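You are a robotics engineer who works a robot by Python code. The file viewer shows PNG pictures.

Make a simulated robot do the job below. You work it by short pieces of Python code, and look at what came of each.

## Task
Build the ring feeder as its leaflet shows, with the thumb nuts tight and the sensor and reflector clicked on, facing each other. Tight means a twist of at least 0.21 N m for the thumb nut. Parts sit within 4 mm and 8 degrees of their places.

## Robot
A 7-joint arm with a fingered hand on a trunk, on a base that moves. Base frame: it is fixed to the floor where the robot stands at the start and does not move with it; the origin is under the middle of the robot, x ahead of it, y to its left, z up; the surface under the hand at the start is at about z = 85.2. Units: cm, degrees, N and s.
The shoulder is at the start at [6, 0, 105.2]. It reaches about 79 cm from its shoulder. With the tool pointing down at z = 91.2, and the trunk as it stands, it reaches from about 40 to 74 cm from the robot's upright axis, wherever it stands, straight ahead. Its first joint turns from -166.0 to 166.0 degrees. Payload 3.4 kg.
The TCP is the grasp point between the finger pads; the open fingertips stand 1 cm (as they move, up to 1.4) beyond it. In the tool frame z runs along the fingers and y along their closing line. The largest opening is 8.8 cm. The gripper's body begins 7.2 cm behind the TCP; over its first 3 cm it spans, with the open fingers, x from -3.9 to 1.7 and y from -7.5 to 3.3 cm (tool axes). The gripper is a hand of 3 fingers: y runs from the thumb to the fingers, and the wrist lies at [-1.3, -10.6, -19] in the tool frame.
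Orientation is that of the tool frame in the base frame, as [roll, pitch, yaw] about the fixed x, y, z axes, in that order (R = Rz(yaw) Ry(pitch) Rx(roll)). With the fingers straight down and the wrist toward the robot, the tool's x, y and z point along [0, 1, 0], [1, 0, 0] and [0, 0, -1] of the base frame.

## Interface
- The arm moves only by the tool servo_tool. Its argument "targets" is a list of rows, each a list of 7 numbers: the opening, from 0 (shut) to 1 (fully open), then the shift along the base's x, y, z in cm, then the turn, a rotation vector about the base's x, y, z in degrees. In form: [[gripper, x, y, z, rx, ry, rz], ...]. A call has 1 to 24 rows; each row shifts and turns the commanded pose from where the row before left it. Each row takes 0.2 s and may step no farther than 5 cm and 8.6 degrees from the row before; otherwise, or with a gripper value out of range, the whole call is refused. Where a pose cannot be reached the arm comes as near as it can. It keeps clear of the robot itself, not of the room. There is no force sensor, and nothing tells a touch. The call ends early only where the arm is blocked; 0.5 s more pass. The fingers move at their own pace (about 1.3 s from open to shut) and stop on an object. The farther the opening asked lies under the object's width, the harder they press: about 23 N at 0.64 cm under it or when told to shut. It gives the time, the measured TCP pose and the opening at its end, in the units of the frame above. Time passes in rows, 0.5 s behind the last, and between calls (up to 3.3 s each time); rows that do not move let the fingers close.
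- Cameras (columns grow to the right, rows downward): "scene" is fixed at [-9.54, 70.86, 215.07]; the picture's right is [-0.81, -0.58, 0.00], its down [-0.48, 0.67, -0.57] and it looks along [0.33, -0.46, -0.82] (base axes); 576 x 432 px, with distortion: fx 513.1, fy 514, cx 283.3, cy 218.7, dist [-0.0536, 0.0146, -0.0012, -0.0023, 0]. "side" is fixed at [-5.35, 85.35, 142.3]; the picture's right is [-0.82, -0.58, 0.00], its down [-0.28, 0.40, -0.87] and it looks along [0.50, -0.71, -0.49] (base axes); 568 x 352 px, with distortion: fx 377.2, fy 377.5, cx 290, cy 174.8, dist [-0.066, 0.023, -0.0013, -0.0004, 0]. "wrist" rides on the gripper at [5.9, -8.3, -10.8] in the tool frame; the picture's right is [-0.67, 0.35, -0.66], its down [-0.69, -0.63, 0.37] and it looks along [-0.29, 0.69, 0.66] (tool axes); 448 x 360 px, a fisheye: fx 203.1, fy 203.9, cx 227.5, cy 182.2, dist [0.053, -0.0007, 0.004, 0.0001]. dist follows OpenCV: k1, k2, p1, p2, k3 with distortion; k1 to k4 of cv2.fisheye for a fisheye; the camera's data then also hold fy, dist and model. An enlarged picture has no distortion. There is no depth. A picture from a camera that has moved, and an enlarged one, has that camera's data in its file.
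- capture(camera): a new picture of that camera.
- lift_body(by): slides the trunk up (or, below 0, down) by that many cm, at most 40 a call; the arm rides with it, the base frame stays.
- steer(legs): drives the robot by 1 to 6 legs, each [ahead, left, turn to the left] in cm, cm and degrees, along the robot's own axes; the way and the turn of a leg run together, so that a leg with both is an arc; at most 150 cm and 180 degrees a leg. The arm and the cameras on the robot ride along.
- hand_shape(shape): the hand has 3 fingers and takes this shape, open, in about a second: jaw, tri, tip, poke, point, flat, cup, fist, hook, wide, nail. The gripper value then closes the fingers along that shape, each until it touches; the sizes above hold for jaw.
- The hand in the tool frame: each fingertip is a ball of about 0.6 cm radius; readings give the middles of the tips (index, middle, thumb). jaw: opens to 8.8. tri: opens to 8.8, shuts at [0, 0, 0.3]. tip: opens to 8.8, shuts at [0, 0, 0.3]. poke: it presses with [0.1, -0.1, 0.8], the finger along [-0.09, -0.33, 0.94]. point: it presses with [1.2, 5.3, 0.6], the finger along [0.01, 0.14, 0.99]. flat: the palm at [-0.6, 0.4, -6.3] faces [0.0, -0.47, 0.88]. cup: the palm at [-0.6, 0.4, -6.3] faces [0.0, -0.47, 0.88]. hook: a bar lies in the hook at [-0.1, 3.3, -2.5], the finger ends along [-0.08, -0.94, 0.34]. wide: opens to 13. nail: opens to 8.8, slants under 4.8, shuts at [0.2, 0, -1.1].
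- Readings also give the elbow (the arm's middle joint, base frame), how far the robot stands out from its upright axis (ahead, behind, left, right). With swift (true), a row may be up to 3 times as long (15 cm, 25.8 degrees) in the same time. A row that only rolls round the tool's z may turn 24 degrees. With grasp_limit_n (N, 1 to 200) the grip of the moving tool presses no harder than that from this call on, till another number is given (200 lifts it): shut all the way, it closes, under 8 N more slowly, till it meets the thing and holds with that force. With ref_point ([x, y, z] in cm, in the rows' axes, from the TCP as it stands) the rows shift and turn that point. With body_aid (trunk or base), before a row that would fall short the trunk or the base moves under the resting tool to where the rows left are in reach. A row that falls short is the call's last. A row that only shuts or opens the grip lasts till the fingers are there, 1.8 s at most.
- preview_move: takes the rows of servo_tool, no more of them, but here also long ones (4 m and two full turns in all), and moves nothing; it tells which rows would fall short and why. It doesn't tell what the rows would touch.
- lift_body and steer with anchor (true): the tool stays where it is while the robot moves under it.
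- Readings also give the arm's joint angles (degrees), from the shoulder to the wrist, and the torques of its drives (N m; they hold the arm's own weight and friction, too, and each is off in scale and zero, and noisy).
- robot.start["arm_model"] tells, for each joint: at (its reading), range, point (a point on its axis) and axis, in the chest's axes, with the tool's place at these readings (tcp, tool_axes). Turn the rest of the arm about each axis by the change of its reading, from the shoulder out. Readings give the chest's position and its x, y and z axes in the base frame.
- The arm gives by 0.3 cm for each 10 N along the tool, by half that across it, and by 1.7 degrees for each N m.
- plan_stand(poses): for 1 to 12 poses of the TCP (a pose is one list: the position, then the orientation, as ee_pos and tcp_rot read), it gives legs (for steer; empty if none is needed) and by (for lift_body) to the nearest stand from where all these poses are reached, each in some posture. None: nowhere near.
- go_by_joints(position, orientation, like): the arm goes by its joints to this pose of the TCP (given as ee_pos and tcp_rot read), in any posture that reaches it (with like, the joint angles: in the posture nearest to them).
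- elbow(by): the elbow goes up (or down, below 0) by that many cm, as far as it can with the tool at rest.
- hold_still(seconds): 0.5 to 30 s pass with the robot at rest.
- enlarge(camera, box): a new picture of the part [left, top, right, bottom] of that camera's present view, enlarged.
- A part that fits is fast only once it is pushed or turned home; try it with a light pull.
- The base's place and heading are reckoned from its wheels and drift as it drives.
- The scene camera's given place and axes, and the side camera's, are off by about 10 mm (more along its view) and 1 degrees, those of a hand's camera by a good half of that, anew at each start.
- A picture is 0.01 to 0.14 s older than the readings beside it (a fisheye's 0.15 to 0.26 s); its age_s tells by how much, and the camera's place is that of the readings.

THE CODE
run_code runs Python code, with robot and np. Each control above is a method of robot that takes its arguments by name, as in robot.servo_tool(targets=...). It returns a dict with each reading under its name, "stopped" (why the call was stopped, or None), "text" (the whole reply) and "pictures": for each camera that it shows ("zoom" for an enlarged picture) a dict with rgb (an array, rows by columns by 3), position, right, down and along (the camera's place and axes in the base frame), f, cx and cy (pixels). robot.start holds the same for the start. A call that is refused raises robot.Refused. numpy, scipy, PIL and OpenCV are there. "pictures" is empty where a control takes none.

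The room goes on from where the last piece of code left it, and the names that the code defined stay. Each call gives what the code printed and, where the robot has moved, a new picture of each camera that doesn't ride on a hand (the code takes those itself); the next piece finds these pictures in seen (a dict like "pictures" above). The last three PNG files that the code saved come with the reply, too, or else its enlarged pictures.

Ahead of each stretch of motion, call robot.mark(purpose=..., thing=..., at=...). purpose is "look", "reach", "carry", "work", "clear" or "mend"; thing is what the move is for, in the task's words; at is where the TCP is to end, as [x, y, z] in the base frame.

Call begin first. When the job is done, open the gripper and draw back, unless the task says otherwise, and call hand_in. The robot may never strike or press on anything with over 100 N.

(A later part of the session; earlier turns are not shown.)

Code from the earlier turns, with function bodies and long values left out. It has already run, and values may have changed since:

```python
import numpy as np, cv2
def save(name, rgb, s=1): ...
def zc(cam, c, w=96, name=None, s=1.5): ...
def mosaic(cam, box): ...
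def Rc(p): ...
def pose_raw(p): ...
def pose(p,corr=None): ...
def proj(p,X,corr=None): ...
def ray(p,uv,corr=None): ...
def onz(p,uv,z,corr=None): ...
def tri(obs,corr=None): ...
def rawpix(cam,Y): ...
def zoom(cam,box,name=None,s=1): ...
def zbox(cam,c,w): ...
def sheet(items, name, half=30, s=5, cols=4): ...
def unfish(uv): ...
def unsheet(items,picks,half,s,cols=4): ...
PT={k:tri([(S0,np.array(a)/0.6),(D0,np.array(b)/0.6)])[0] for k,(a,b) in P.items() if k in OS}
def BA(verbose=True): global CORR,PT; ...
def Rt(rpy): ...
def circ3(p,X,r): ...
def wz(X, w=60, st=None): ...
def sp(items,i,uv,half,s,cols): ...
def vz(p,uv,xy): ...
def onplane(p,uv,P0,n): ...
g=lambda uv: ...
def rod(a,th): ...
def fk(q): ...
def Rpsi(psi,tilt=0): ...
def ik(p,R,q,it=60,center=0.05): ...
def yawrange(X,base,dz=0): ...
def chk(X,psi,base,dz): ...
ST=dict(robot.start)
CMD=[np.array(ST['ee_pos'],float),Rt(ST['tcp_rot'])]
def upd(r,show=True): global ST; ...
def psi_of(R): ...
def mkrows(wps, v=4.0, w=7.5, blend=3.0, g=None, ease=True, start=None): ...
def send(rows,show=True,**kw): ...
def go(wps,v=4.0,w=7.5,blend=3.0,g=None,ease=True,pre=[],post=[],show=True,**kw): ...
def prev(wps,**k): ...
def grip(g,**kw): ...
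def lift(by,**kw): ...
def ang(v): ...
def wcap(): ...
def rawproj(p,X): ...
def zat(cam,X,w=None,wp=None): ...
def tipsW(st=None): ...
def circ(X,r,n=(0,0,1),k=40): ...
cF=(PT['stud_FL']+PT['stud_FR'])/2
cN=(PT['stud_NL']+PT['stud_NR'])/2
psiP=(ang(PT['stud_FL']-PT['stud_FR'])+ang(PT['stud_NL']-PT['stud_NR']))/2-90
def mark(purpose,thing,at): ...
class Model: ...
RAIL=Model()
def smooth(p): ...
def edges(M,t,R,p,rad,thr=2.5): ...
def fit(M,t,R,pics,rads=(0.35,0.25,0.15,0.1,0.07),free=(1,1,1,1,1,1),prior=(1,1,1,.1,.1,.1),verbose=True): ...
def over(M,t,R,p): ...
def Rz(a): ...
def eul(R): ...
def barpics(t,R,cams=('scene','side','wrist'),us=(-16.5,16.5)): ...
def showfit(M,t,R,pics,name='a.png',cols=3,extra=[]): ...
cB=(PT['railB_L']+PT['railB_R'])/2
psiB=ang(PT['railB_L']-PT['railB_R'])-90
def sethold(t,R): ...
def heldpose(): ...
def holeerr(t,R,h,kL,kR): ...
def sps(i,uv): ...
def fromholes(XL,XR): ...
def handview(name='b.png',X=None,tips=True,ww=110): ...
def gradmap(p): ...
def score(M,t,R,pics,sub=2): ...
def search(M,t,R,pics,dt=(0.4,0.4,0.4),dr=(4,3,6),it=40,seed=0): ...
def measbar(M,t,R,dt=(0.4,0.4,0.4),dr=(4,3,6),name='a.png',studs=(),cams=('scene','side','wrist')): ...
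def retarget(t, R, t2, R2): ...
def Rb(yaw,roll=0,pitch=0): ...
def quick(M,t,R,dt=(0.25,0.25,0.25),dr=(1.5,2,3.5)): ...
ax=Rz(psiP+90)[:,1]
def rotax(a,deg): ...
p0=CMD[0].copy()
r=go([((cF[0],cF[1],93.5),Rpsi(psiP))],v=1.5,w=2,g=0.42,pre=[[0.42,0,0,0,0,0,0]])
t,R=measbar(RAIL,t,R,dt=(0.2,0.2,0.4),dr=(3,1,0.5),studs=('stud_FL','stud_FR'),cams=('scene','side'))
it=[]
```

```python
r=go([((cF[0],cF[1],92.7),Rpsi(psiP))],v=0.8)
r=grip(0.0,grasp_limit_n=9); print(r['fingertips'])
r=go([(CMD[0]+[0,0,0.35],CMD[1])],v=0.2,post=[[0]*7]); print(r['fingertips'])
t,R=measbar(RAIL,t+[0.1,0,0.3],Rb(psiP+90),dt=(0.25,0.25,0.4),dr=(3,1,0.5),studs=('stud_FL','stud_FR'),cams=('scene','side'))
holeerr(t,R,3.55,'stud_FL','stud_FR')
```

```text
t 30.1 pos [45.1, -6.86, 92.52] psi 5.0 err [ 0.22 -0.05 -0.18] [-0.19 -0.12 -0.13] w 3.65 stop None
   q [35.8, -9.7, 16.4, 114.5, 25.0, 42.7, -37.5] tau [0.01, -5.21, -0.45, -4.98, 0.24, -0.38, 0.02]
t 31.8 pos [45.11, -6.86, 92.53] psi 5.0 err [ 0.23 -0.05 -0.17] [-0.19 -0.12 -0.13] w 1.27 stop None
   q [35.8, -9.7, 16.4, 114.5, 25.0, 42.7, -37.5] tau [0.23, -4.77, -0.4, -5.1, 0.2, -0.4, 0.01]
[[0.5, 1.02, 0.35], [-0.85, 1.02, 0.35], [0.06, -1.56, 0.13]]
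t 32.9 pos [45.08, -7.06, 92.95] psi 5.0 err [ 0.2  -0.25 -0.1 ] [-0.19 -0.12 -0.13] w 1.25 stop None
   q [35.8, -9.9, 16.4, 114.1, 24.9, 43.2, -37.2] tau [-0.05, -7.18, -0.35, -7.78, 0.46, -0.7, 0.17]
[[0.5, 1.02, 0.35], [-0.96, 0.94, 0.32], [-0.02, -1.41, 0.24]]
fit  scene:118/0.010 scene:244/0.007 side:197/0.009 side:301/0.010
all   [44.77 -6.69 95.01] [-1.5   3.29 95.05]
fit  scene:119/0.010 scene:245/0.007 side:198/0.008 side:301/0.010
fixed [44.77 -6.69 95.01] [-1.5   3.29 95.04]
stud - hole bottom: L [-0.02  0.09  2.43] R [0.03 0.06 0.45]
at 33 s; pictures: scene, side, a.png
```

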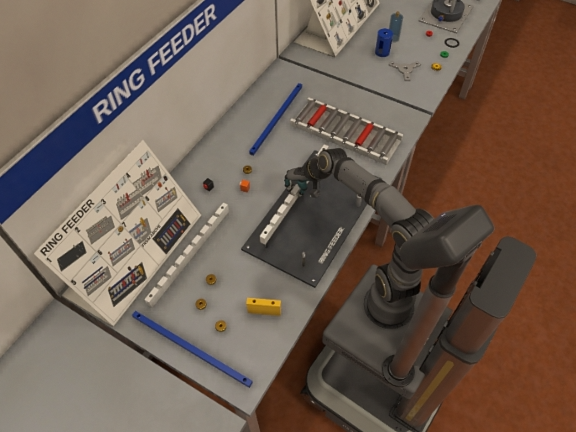

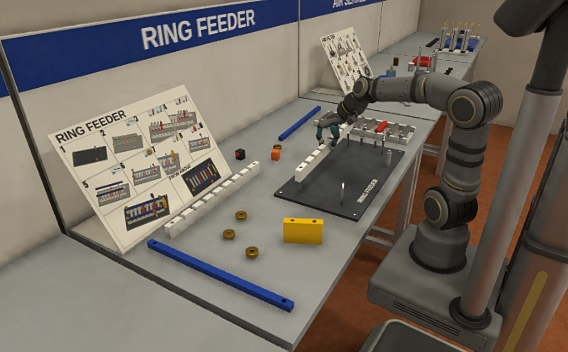

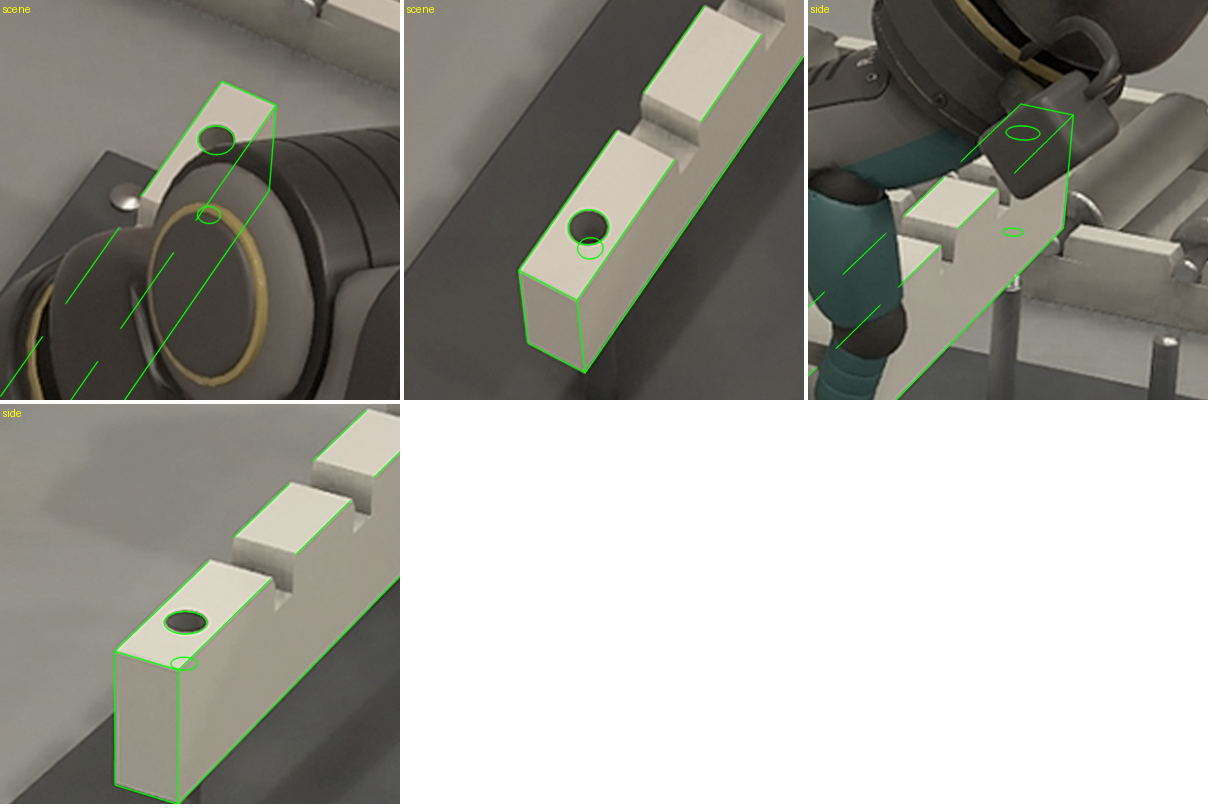

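```python
p0=CMD[0].copy(); Rh=CMD[1].copy()
r=go([(p0+[0.03,0.02,-0.95],rotax(ax,-2)@Rh)],v=0.25,post=[[0]*7]); print(r['fingertips'])
t,R=measbar(RAIL,t+[0.05,0,-0.9],Rb(psiP+90,-1,1),dt=(0.25,0.25,0.5),dr=(3,3,0.5),studs=('stud_FL','stud_FR'),cams=('scene','side'))
holeerr(t,R,3.55,'stud_FL','stud_FR')
```

```text
t 34.6 pos [45.11, -6.91, 91.86] psi 5.0 err [ 0.2  -0.12 -0.24] [ 0.11 -0.09 -0.13] w 1.25 stop None
   q [35.5, -8.6, 15.2, 114.8, 27.6, 42.9, -39.5] tau [0.08, -7.52, -0.18, -7.12, 0.47, -0.64, 0.17]
[[0.5, 1.02, 0.35], [-0.96, 0.94, 0.32], [-0.02, -1.41, 0.24]]
fit  scene:92/0.010 scene:242/0.007 side:192/0.007 side:296/0.009
all   [44.87 -6.81 94.05] [-0.98  1.23 95.3 ]
fit  scene:92/0.010 scene:243/0.007 side:192/0.007 side:299/0.009
fixed [44.87 -6.81 94.05] [-0.98  1.24 95.3 ]
stud - hole bottom: L [0.01 0.06 2.78] R [-0.11  0.07  2.03]
at 35 s; pictures: scene, side, a.png
```

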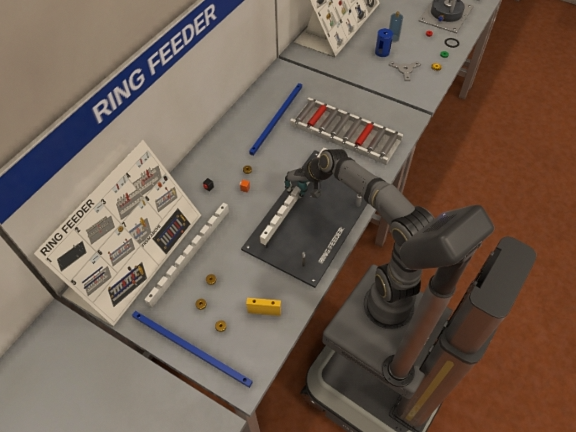

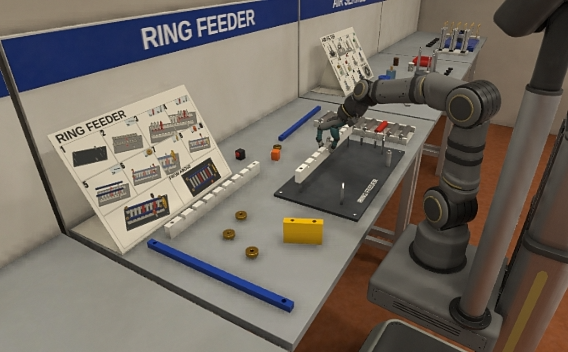

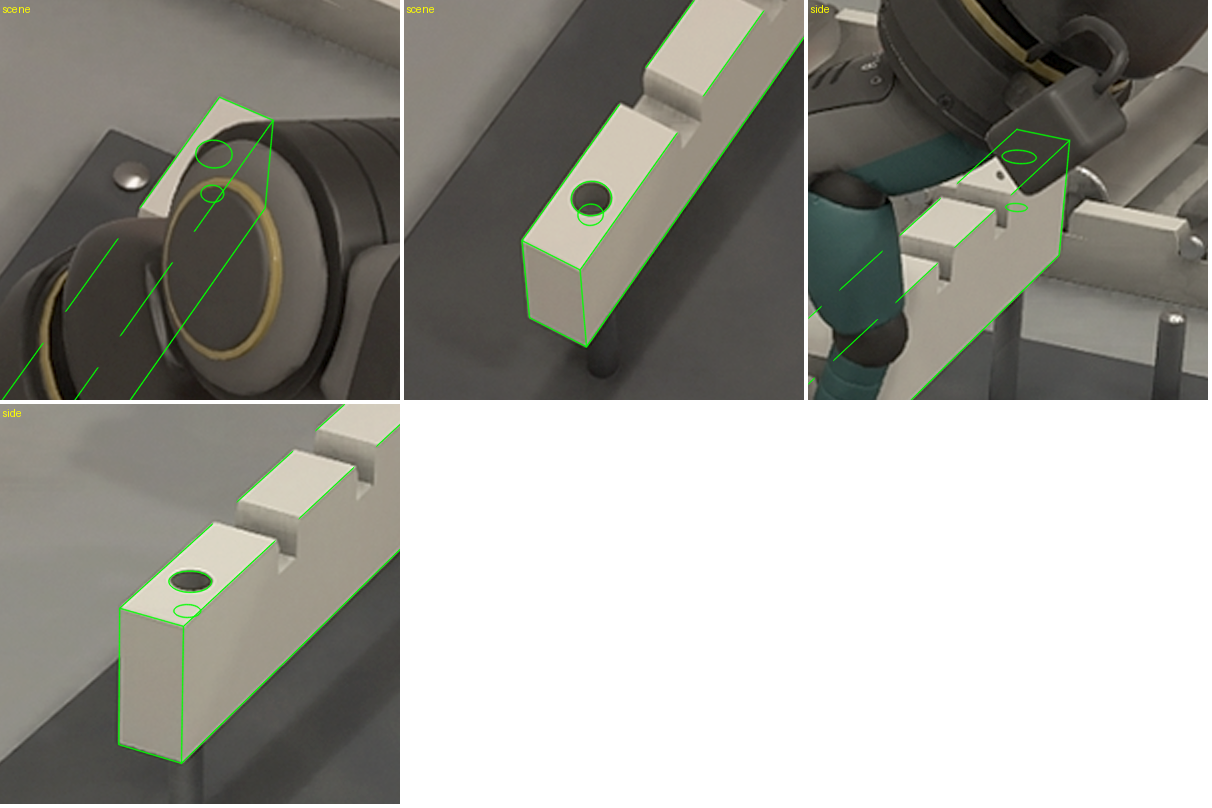

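```python
p0=CMD[0].copy(); Rh=CMD[1].copy(); mark('carry','rail',p0-[0,0,4.5])
r=go([(p0+[-0.02,0.02,-4.5],rotax(ax,-0.6)@Rh)],v=0.8); print(r['fingertips'])
t,R=measbar(RAIL,np.array([cF[0],cF[1],89.6]),Rb(psiP+90,0,0),dt=(0.25,0.25,0.5),dr=(3,2,0.5),studs=('stud_FL','stud_FR'),cams=('scene','side'))
holeerr(t,R,3.55,'stud_FL','stud_FR')
```

```text
t 36.4 pos [44.99, -6.92, 87.54] psi 5.09 err [ 0.1  -0.15 -0.06] [ 0.02 -0.2  -0.04] w 1.25 stop None
   q [34.2, -6.0, 14.1, 120.7, 32.3, 35.7, -45.6] tau [-0.05, -7.23, -0.14, -6.88, 0.52, -0.64, 0.1]
[[0.5, 1.02, 0.35], [-0.98, 1.09, 0.39], [-0.02, -1.41, 0.24]]
fit  scene:97/0.013 scene:235/0.005 side:199/0.007 side:289/0.008
all   [44.85 -6.85 89.76] [-0.11  0.2  95.15]
fit  scene:95/0.011 scene:234/0.004 side:202/0.008 side:288/0.008
fixed [44.85 -6.85 89.76] [-0.12  0.2  95.15]
stud - hole bottom: L [0.04 0.04 6.76] R [0.02 0.07 6.64]
at 36 s; pictures: scene, side, a.png
```

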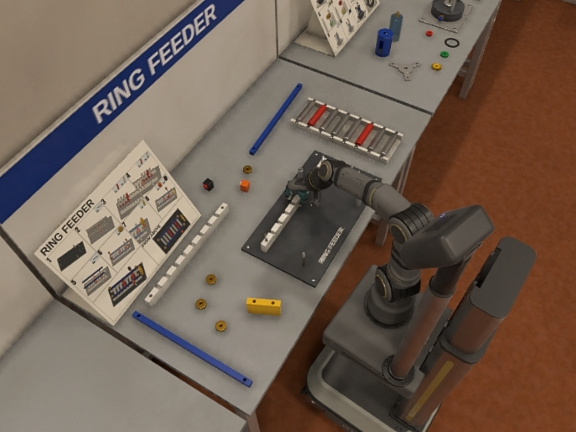

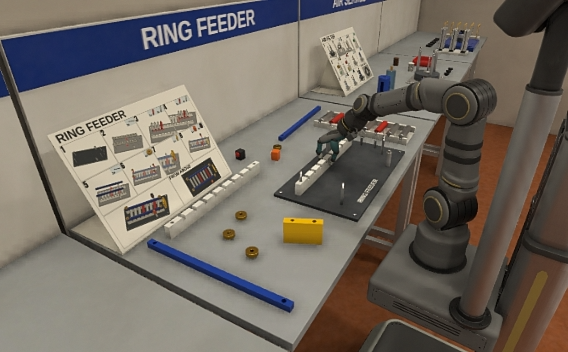

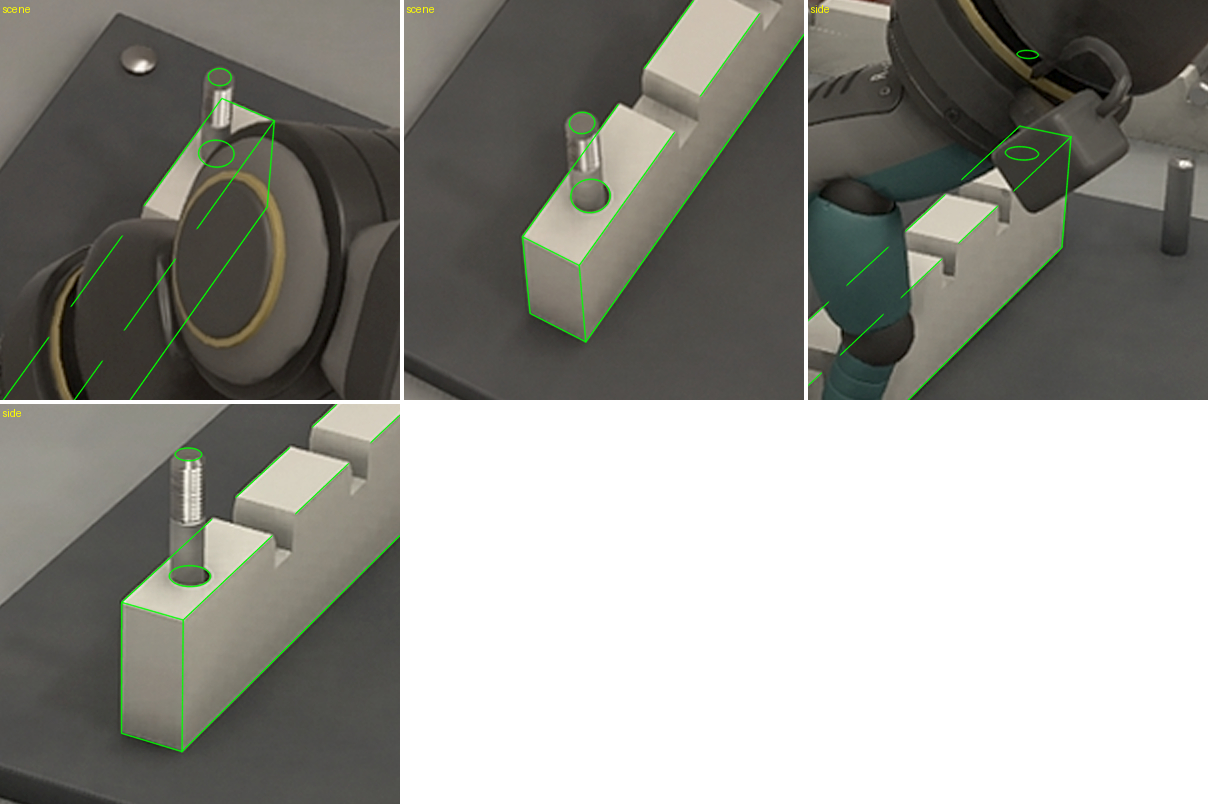

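```python
r=go([(CMD[0]+[0,0,-0.25],CMD[1])],v=0.3,show=False)
p0=CMD[0].copy()
mark('clear','rail',(p0[0],p0[1],93))
r=grip(0.42,show=False)
mark('reach','second rail',(cB[0],cB[1],87.7))
wps=[((p0[0],p0[1],93.5),Rpsi(psiP),None,3),((cB[0],cB[1],93.5),Rpsi(psiB)),((cB[0]-0.05,cB[1]+0.1,87.7),Rpsi(psiB),None,2.5)]
prev(wps)
r=go(wps,blend=2.5)
tF,RF=measbar(RAIL,np.array([cF[0],cF[1],89.6]),Rb(psiP+90,0,0),dt=(0.15,0.15,0.3),dr=(1,1,0.3),studs=('stud_FL','stud_FR'),cams=('scene','side'))
handview('b.png')
```

```text
15 rows: every row is in reach
fingertips at the last pose, as now bent (base frame): [[62.7, 25.9, 87.4], [62.8, 24.4, 87.3], [57.8, 25.0, 87.5]]
t 41.7 pos [60.35, 25.04, 87.59] psi 5.0 err [ 0.18 -0.25 -0.11] [ 0.1   0.01 -0.14] w 3.59 stop None
   q [-9.4, 39.7, 30.7, 64.0, -43.5, 51.0, 42.4] tau [0.31, -12.95, 1.61, -4.86, -0.27, -0.5, 0.1]
fit  scene:229/0.006 scene:160/0.006 side:271/0.009 side:302/0.007
all   [44.86 -6.84 89.67] [ 0.43 -0.   95.13]
fit  scene:231/0.007 scene:157/0.006 side:270/0.009 side:300/0.007
fixed [44.86 -6.84 89.67] [ 0.43  0.   95.13]
at 42 s; pictures: scene, side, a.png, b.png
```

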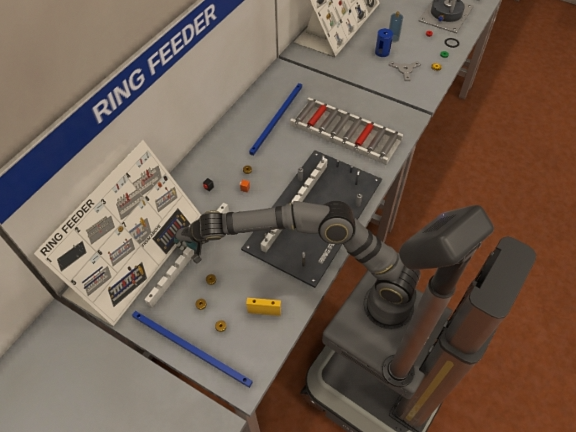

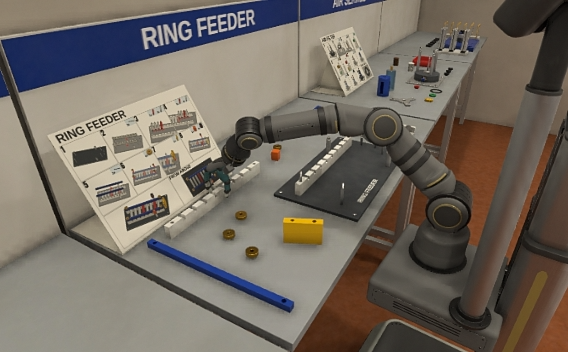

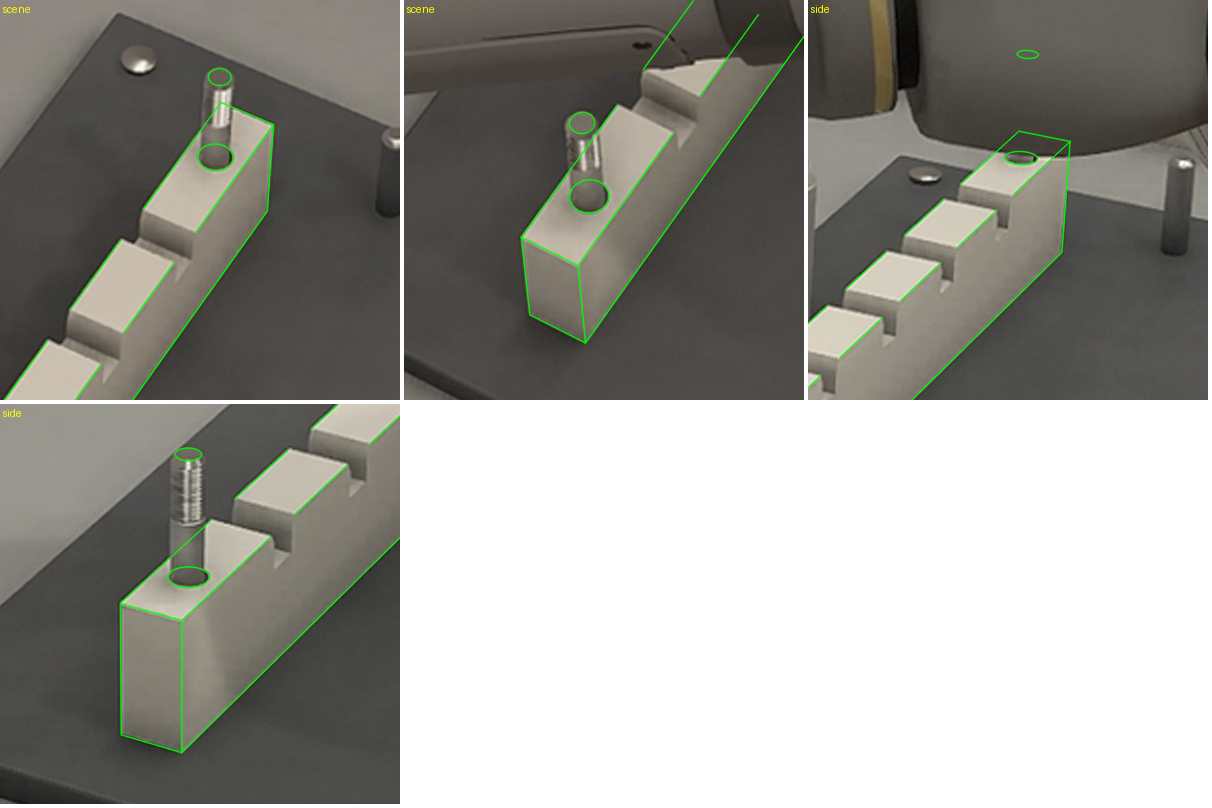

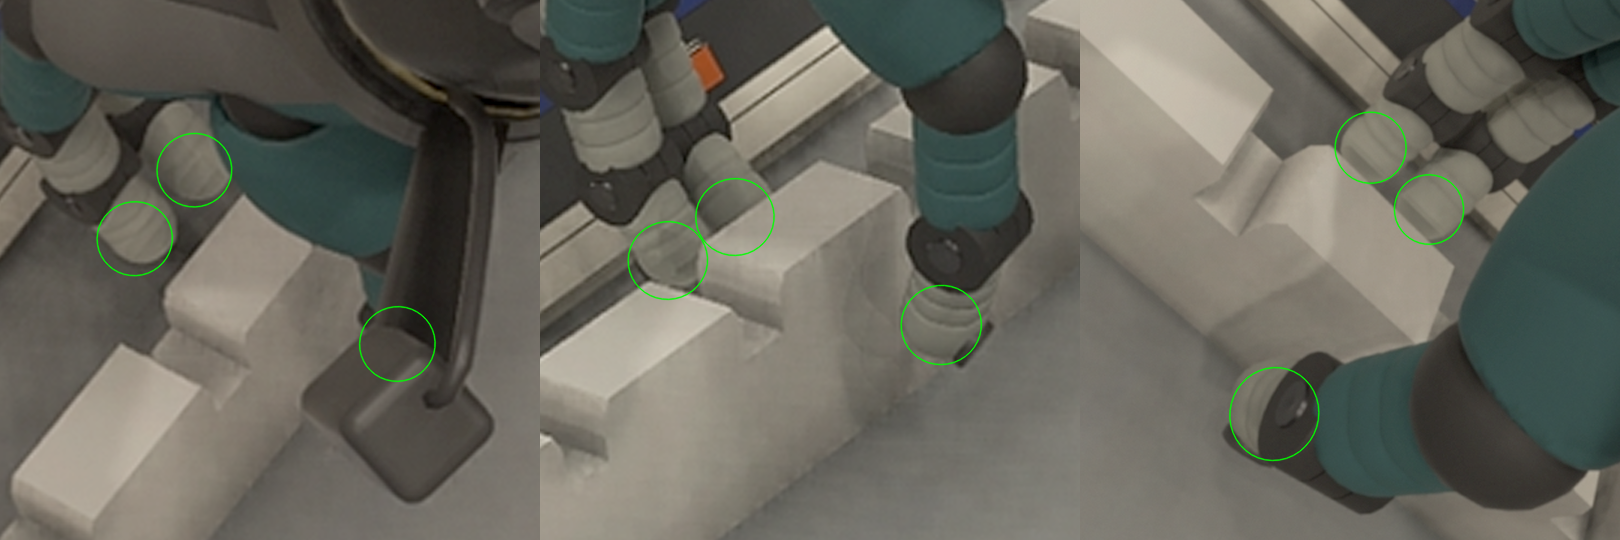

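```python
r=grip(0.0,grasp_limit_n=10); print(r['fingertips'])
sethold(cB,Rb(psiB+90,0.3,0))
p0=CMD[0].copy(); d=cN-cB
mark('carry','second rail',(cN[0],cN[1],88.6))
wps=[(p0+[-0.3,0,4],CMD[1],None,1.5),((53,19,97.6),CMD[1],None,2.8),((p0[0]+d[0]+2,p0[1]+d[1]+2,97.6),Rpsi(psiP),None,3),((p0[0]+d[0],p0[1]+d[1],96.6),Rpsi(psiP),None,1.0)]
rows=mkrows(wps,blend=4); print(len(rows),robot.preview_move(targets=rows[:24])['text'])
```

```text
t 43.3 pos [60.36, 25.02, 87.61] psi 5.0 err [ 0.19 -0.27 -0.09] [ 0.1   0.01 -0.14] w 1.05 stop None
   q [-9.4, 39.7, 30.7, 64.0, -43.5, 51.0, 42.4] tau [-0.1, -12.68, 2.16, -4.47, -0.09, -0.4, 0.1]
[[0.56, 0.95, 0.26], [-0.94, 1.01, 0.45], [0.03, -1.44, 0.23]]
22 every row is in reach
fingertips at the last pose, as now bent (base frame): [[33.6, -7.4, 96.3], [33.7, -8.8, 96.2], [31.3, -8.1, 96.4]]
at 43 s; pictures: scene, side
```

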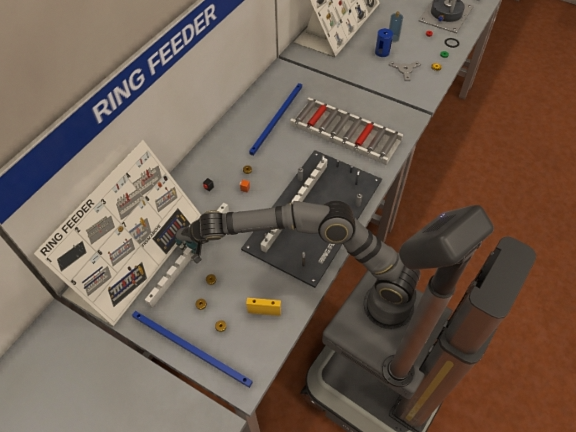

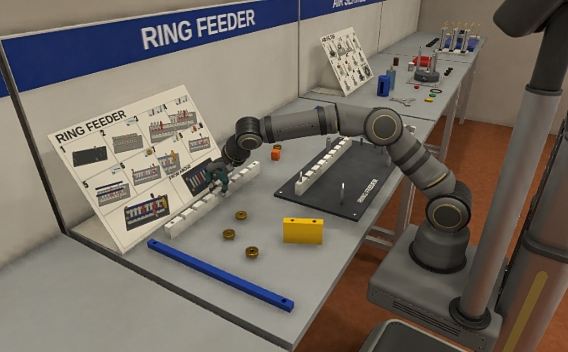

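```python
r=go(wps[:2],blend=4); print(r['fingertips'])
t,R=heldpose()
t,R=measbar(RAIL,t,R,dt=(0.4,0.4,0.5),dr=(5,6,5),cams=('scene','side'))
```

```text
t 45.6 pos [53.18, 18.88, 97.47] psi 5.1 err [ 0.18 -0.12 -0.13] [ 0.1   0.01 -0.04] w 0.93 stop None
   q [4.9, 15.2, 36.1, 80.2, -27.5, 54.6, 32.0] tau [-0.11, -10.44, 1.4, -7.65, -0.4, -0.89, 0.13]
[[0.56, 0.95, 0.26], [-1.03, 0.79, 0.43], [0.07, -1.43, 0.28]]
fit  scene:126/0.018 scene:227/0.006 side:235/0.010 side:251/0.011
all   [53.08 19.29 98.28] [ 2.63  6.07 92.13]
fit  scene:127/0.018 scene:228/0.006 side:234/0.010 side:250/0.010
fixed [53.08 19.29 98.28] [ 2.63  6.07 92.13]
at 46 s; pictures: scene, side, a.png
```

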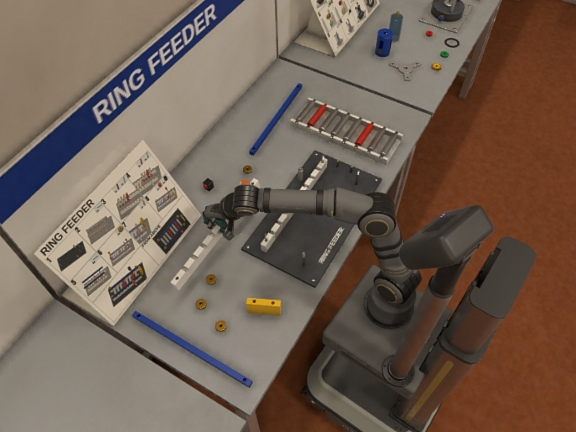

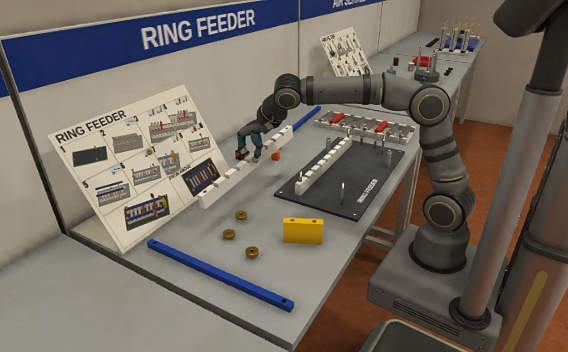

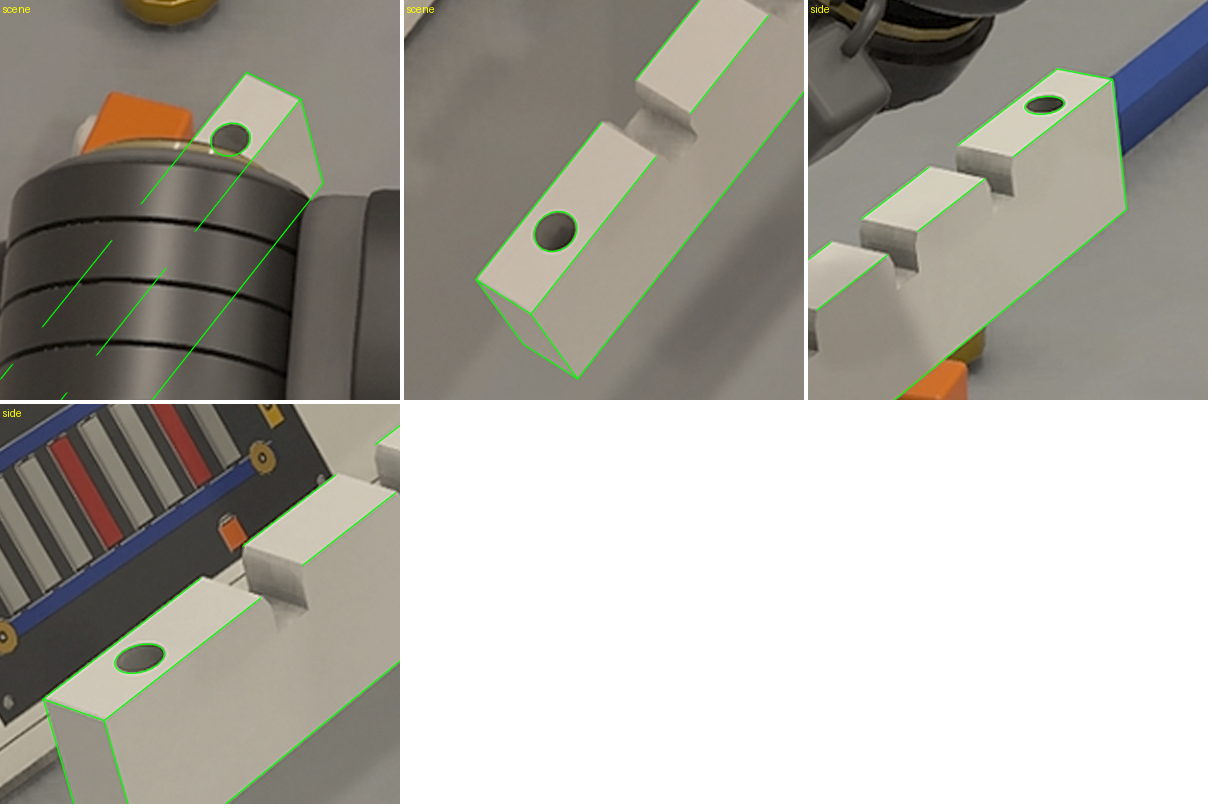

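```python
tgt=np.array([cN[0],cN[1],92.91+3.55+2.0])
p,Rh=retarget(t,Rb(92.1,2.6,5),tgt,Rb(psiP+90,0.3,1.0))
r=go([(p+[4,5,0.6],Rh,None,3),(p,Rh,None,1.6)],w=2,post=[[0]*7]*2); print(r['fingertips'])
SN=('stud_NL','stud_NR')
t,R=measbar(RAIL,tgt,Rb(psiP+90,0.3,1),dt=(0.4,0.4,0.5),dr=(5,6,5),studs=SN,cams=('scene','side'))
holeerr(t,R,3.55,*SN)
for s in (0.5,0.6,0.7):
    r=upd(robot.hold_still(seconds=s),False)
    t2,R2,pics=quick(RAIL,t,R,dr=(1.5,4,2.5))
    print(r['time_s'],r['width'],r['fingertips'],t2,eul(R2))
```

```text
t 49.4 pos [32.81, -8.24, 97.79] psi 8.12 err [ 0.27 -0.06  0.04] [ 0.04 -0.08 -0.08] w 0.93 stop None
   q [20.2, -33.3, -11.7, 124.9, 23.6, 60.2, -45.3] tau [0.09, -2.17, 0.75, -7.28, 0.77, -0.65, 0.16]
[[0.56, 0.95, 0.26], [-1.03, 0.79, 0.43], [0.07, -1.43, 0.28]]
fit  scene:130/0.011 scene:233/0.006 side:184/0.010 side:281/0.011
all   [32.51 -7.88 98.35] [-0.01  6.24 94.56]
fit  scene:132/0.011 scene:232/0.006 side:186/0.011 side:284/0.011
fixed [32.51 -7.88 98.35] [-0.01  6.24 94.56]
stud - hole bottom: L [-0.15  0.4  -0.05] R [ 0.21  0.25 -3.78]
49.9 0.93 [[0.56, 0.95, 0.26], [-1.03, 0.79, 0.43], [0.07, -1.43, 0.28]] [32.52 -7.86 98.35] [ 0.    6.18 94.63]
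50.5 0.93 [[0.56, 0.95, 0.26], [-1.03, 0.79, 0.43], [0.07, -1.43, 0.28]] [32.53 -7.86 98.35] [ 0.01  6.18 94.63]
51.2 0.93 [[0.56, 0.95, 0.26], [-1.03, 0.79, 0.43], [0.07, -1.43, 0.28]] [32.53 -7.86 98.35] [ 0.    6.16 94.63]
at 51 s; pictures: scene, side, a.png
```

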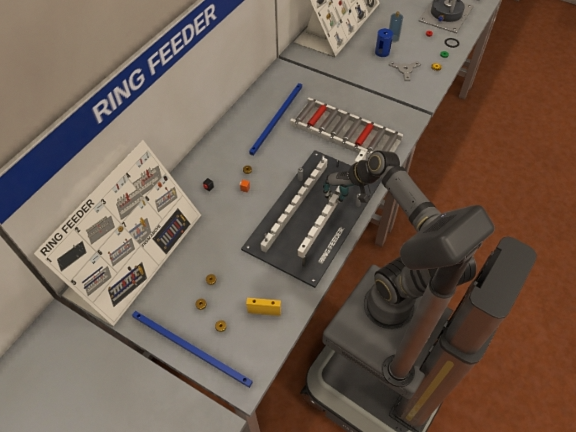

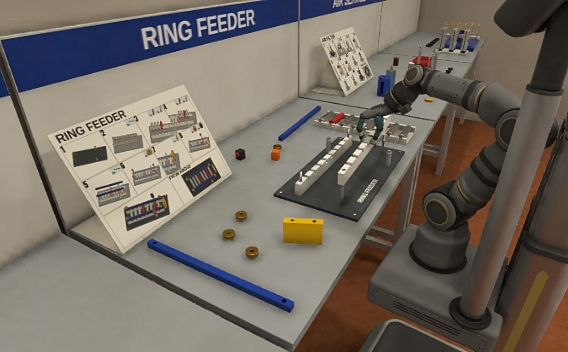

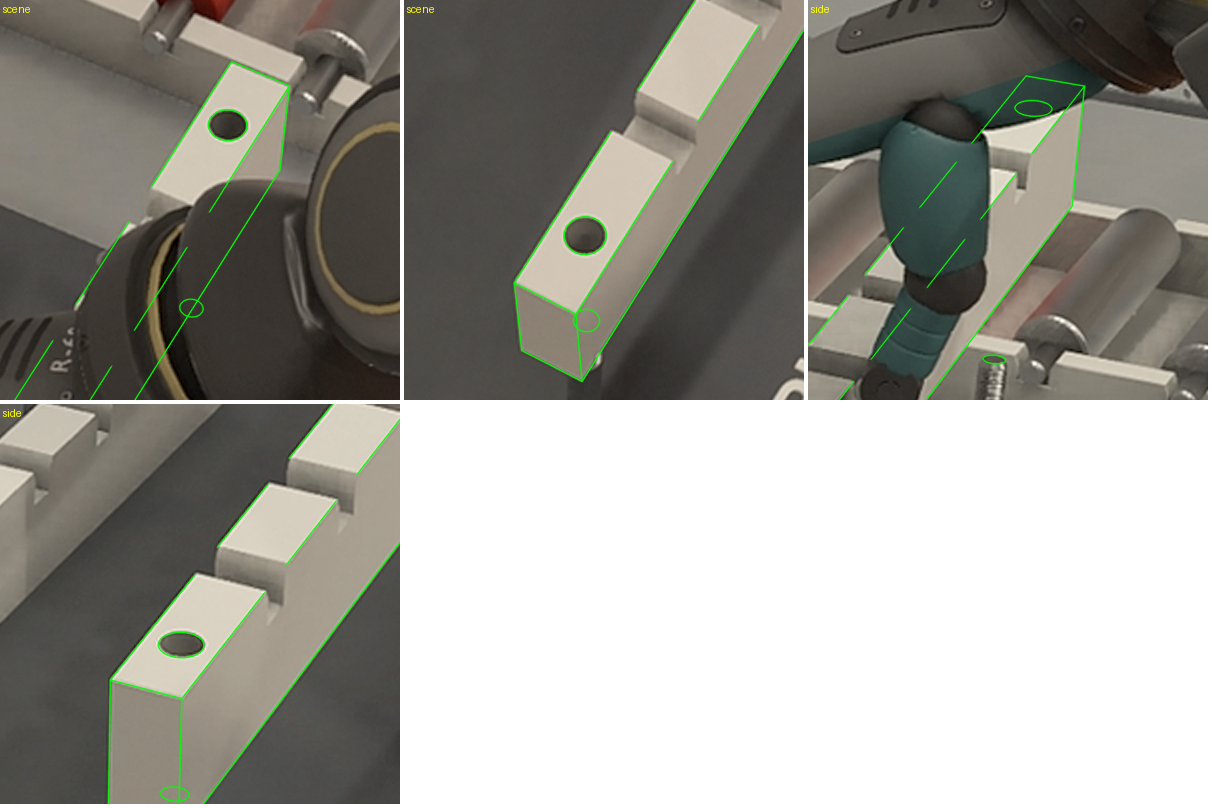

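```python
p0=CMD[0].copy(); Rh=Rz(0.55)@CMD[1]
r=go([(p0+[0.02,0.08,-0.5],Rh,None,0.25),(p0+[0.02,0.08,-1.6],Rh,None,0.3)],blend=0.05,post=[[0]*7]); print(r['fingertips'])
t,R=measbar(RAIL,t-[0,0,1.6],Rb(psiP+90,0.0,3),dt=(0.3,0.3,0.4),dr=(2,4,1.5),studs=SN,cams=('scene','side'))
holeerr(t,R,3.55,*SN)
```

```text
t 52.8 pos [32.66, -8.27, 96.26] psi 8.61 err [ 0.1  -0.17  0.11] [ 0.16 -0.16 -0.14] w 0.91 stop None
   q [21.5, -33.3, -11.4, 127.8, 25.3, 58.2, -48.3] tau [0.17, -2.84, 0.29, -7.09, 0.71, -0.74, 0.06]
[[0.56, 0.95, 0.26], [-1.03, 0.79, 0.43], [0.07, -1.43, 0.28]]
fit  scene:122/0.013 scene:225/0.007 side:212/0.011 side:268/0.011
all   [32.48 -7.92 96.86] [-0.04  2.64 95.13]
fit  scene:120/0.013 scene:225/0.007 side:213/0.011 side:265/0.011
fixed [32.48 -7.92 96.86] [-0.04  2.64 95.13]
stud - hole bottom: L [0.08 0.15 0.39] R [ 0.08  0.14 -1.2 ]
at 53 s; pictures: scene, side, a.png
```

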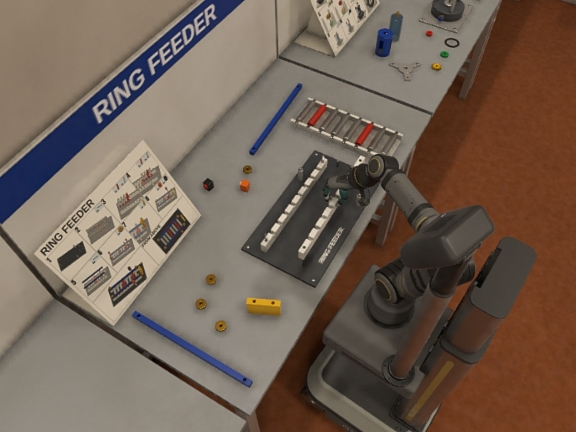

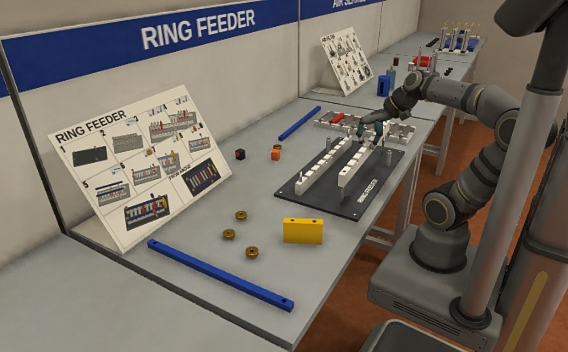

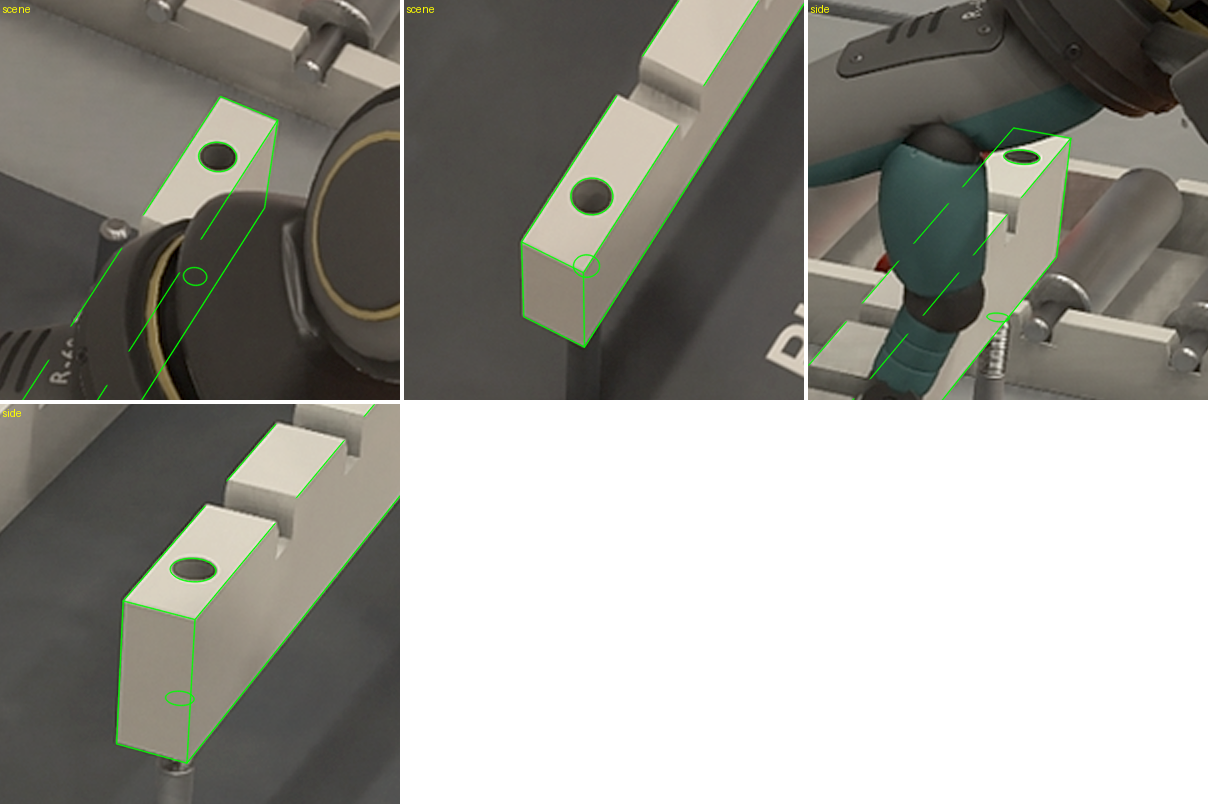

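```python
p0=CMD[0].copy(); Rh=CMD[1].copy()
r=go([(p0+[0.07,0.08,-0.4],Rh,None,0.3),(p0+[0.07,0.08,-1.6],Rh,None,0.35)],blend=0.05,post=[[0]*7]); print(r['fingertips'])
t,R=measbar(RAIL,t-[0,0,1.55],Rb(psiP+90,0.0,1.5),dt=(0.3,0.3,0.4),dr=(2,3,1.0),studs=SN,cams=('scene','side'))
holeerr(t,R,3.55,*SN)
```

```text
t 54.6 pos [32.81, -8.15, 94.57] psi 8.61 err [ 0.18 -0.13  0.02] [ 0.16 -0.16 -0.14] w 0.93 stop None
   q [21.0, -33.4, -11.7, 130.9, 25.8, 55.4, -49.6] tau [0.07, -2.17, 0.74, -7.13, 0.79, -0.64, 0.13]
[[0.56, 0.95, 0.26], [-1.03, 0.79, 0.43], [0.07, -1.43, 0.28]]
fit  scene:128/0.010 scene:232/0.004 side:170/0.007 side:273/0.005
all   [32.57 -7.78 95.2 ] [ 0.27  4.11 95.23]
fit  scene:130/0.010 scene:233/0.004 side:171/0.008 side:272/0.005
fixed [32.57 -7.78 95.2 ] [ 0.27  4.11 95.23]
stud - hole bottom: L [0.03 0.13 2.48] R [-0.02  0.07  0.02]
at 55 s; pictures: scene, side, a.png
```

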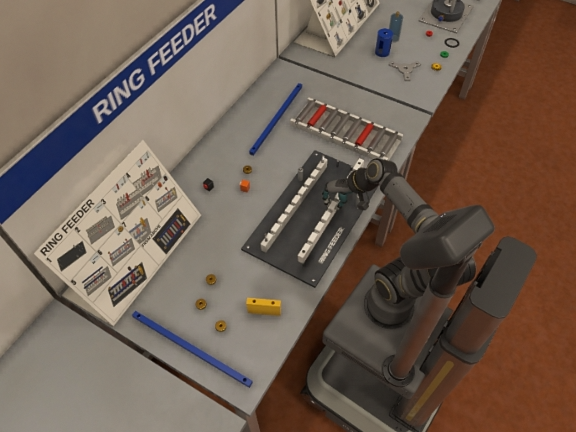

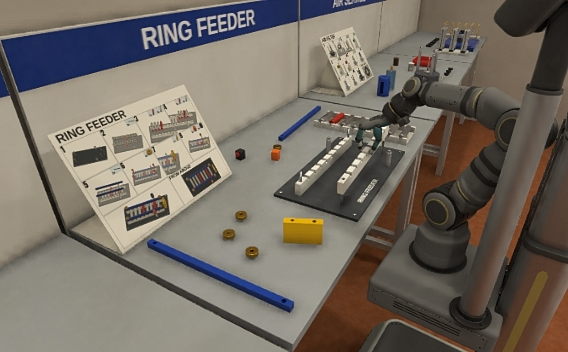

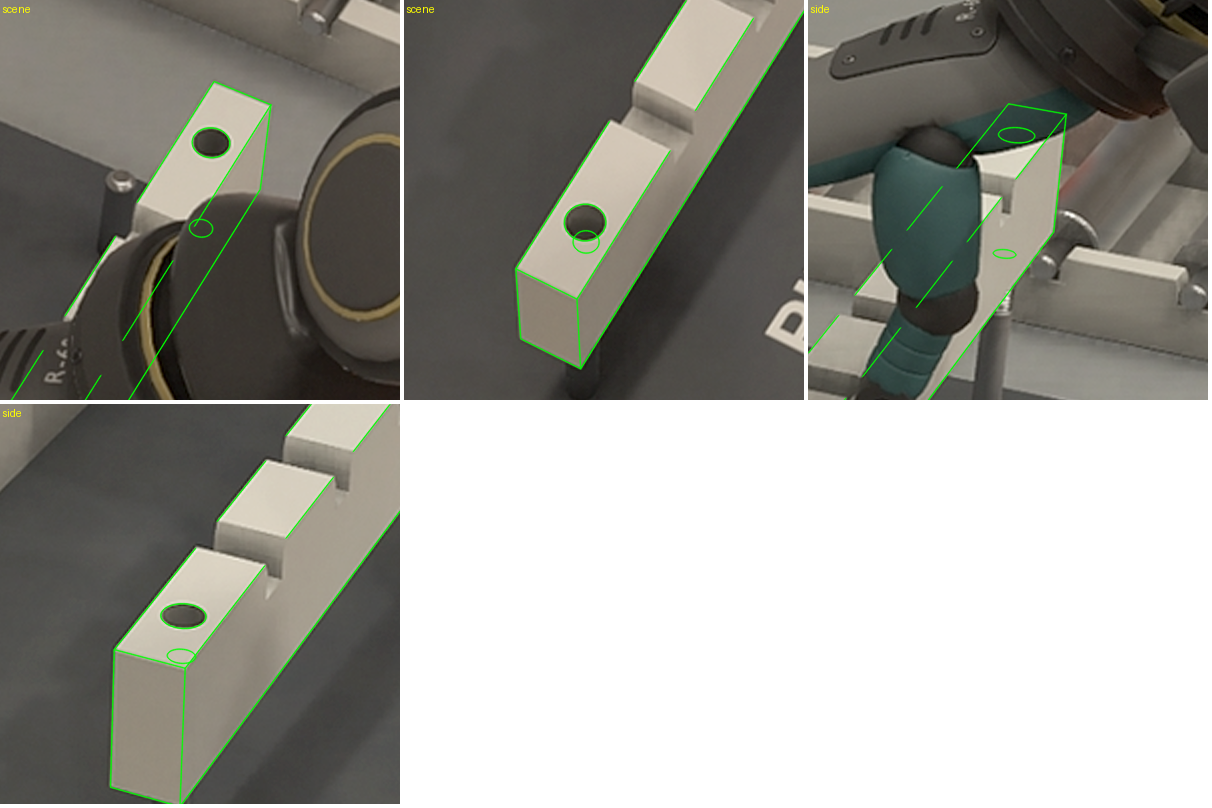

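```python
p0=CMD[0].copy(); Rh=CMD[1].copy()
r=go([(p0+[0.0,-0.03,-1.3],rotax(ax,-2.0)@Rh)],v=0.28,post=[[0]*7]); print(r['fingertips'])
t,R=measbar(RAIL,t-[0,0.1,1.3],Rb(psiP+90,0.0,2),dt=(0.3,0.3,0.5),dr=(2,3,1.0),studs=SN,cams=('scene','side'))
holeerr(t,R,3.55,*SN)
```

```text
t 56.2 pos [32.76, -8.2, 93.23] psi 8.45 err [ 0.13 -0.15 -0.02] [-0.37 -0.01 -0.23] w 0.93 stop None
   q [20.3, -32.2, -13.5, 132.4, 27.3, 54.3, -51.4] tau [0.01, -2.54, 0.4, -6.95, 0.81, -0.54, 0.1]
[[0.56, 0.95, 0.26], [-1.03, 0.79, 0.43], [0.07, -1.43, 0.28]]
fit  scene:134/0.012 scene:235/0.006 side:192/0.010 side:269/0.010
all   [32.61 -7.85 93.92] [ 0.57  3.08 95.38]
fit  scene:136/0.013 scene:235/0.006 side:193/0.010 side:270/0.010
fixed [32.61 -7.85 93.92] [ 0.58  3.08 95.38]
stud - hole bottom: L [0.05 0.13 3.46] R [-0.09  0.09  1.61]
at 56 s; pictures: scene, side, a.png
```

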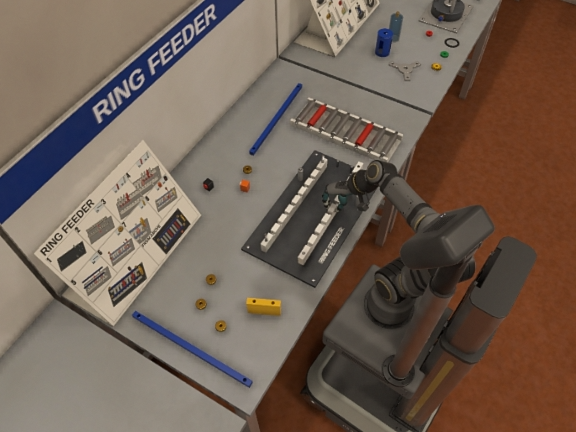

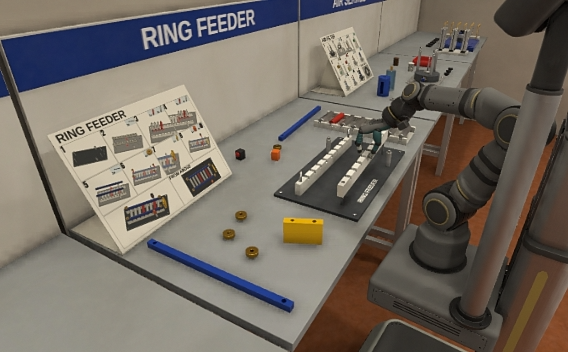

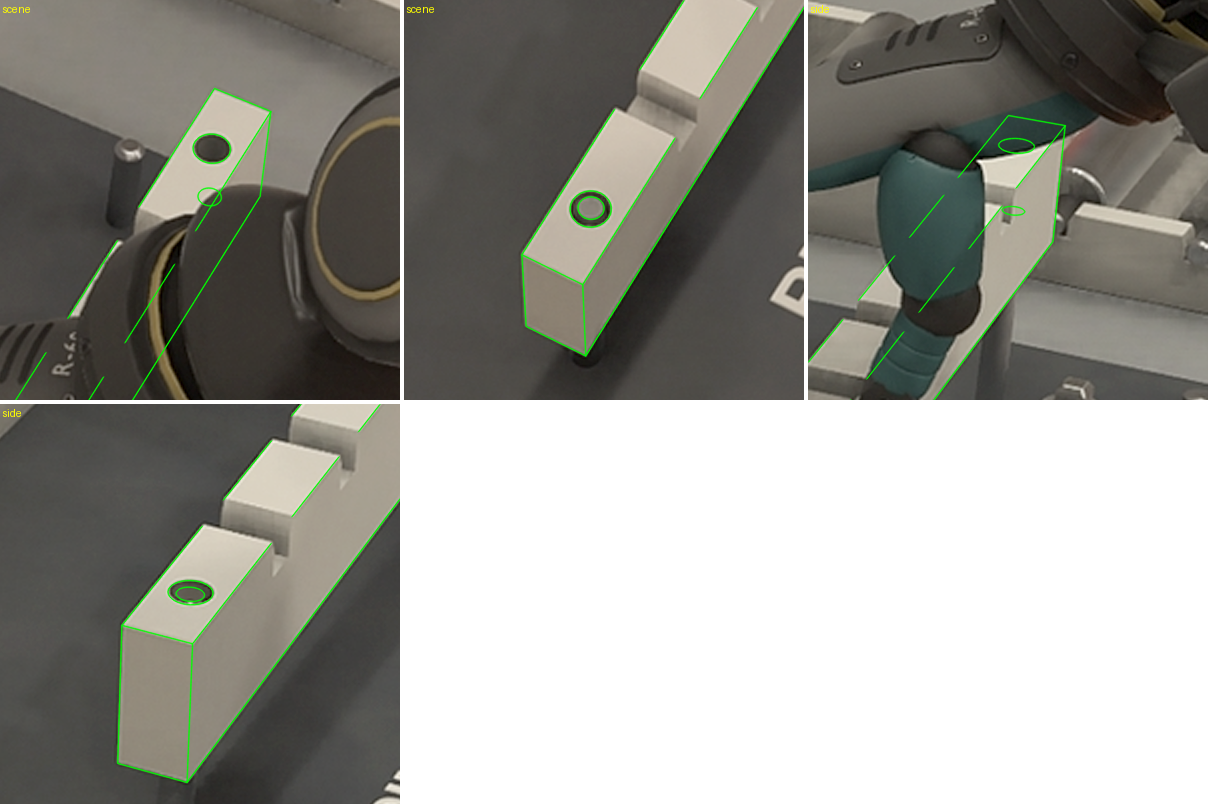

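```python
p0=CMD[0].copy(); Rh=CMD[1].copy()
r=go([(p0+[-0.08,0.02,0],Rh,None,0.1),(p0+[-0.08,0.02,-0.55],rotax(ax,-1.0)@Rh,None,0.25)],blend=0.02,ease=False,post=[[0]*7]); print(r['fingertips'])
t,R=measbar(RAIL,t-[0,0.0,0.5],Rb(psiP+90,0.0,2.5),dt=(0.3,0.3,0.5),dr=(2,2,1.0),studs=SN,cams=('scene','side'))
holeerr(t,R,3.55,*SN)
```

```text
t 57.5 pos [32.74, -8.14, 92.85] psi 8.38 err [ 0.19 -0.11  0.15] [-0.06  0.   -0.24] w 0.93 stop None
   q [19.9, -31.9, -14.5, 133.2, 28.1, 54.2, -52.3] tau [-0.6, -2.35, 0.81, -6.29, 0.96, 0.12, 0.14]
[[0.56, 0.95, 0.26], [-1.03, 0.79, 0.43], [0.07, -1.43, 0.28]]
fit  scene:125/0.015 scene:234/0.005 side:212/0.010 side:270/0.011
all   [32.5  -7.87 93.47] [-0.11  1.59 95.14]
fit  scene:125/0.015 scene:235/0.005 side:214/0.010 side:270/0.011
fixed [32.5  -7.87 93.47] [-0.11  1.59 95.14]
stud - hole bottom: L [0.06 0.02 3.46] R [0.06 0.03 2.51]
at 57 s; pictures: scene, side, a.png
```

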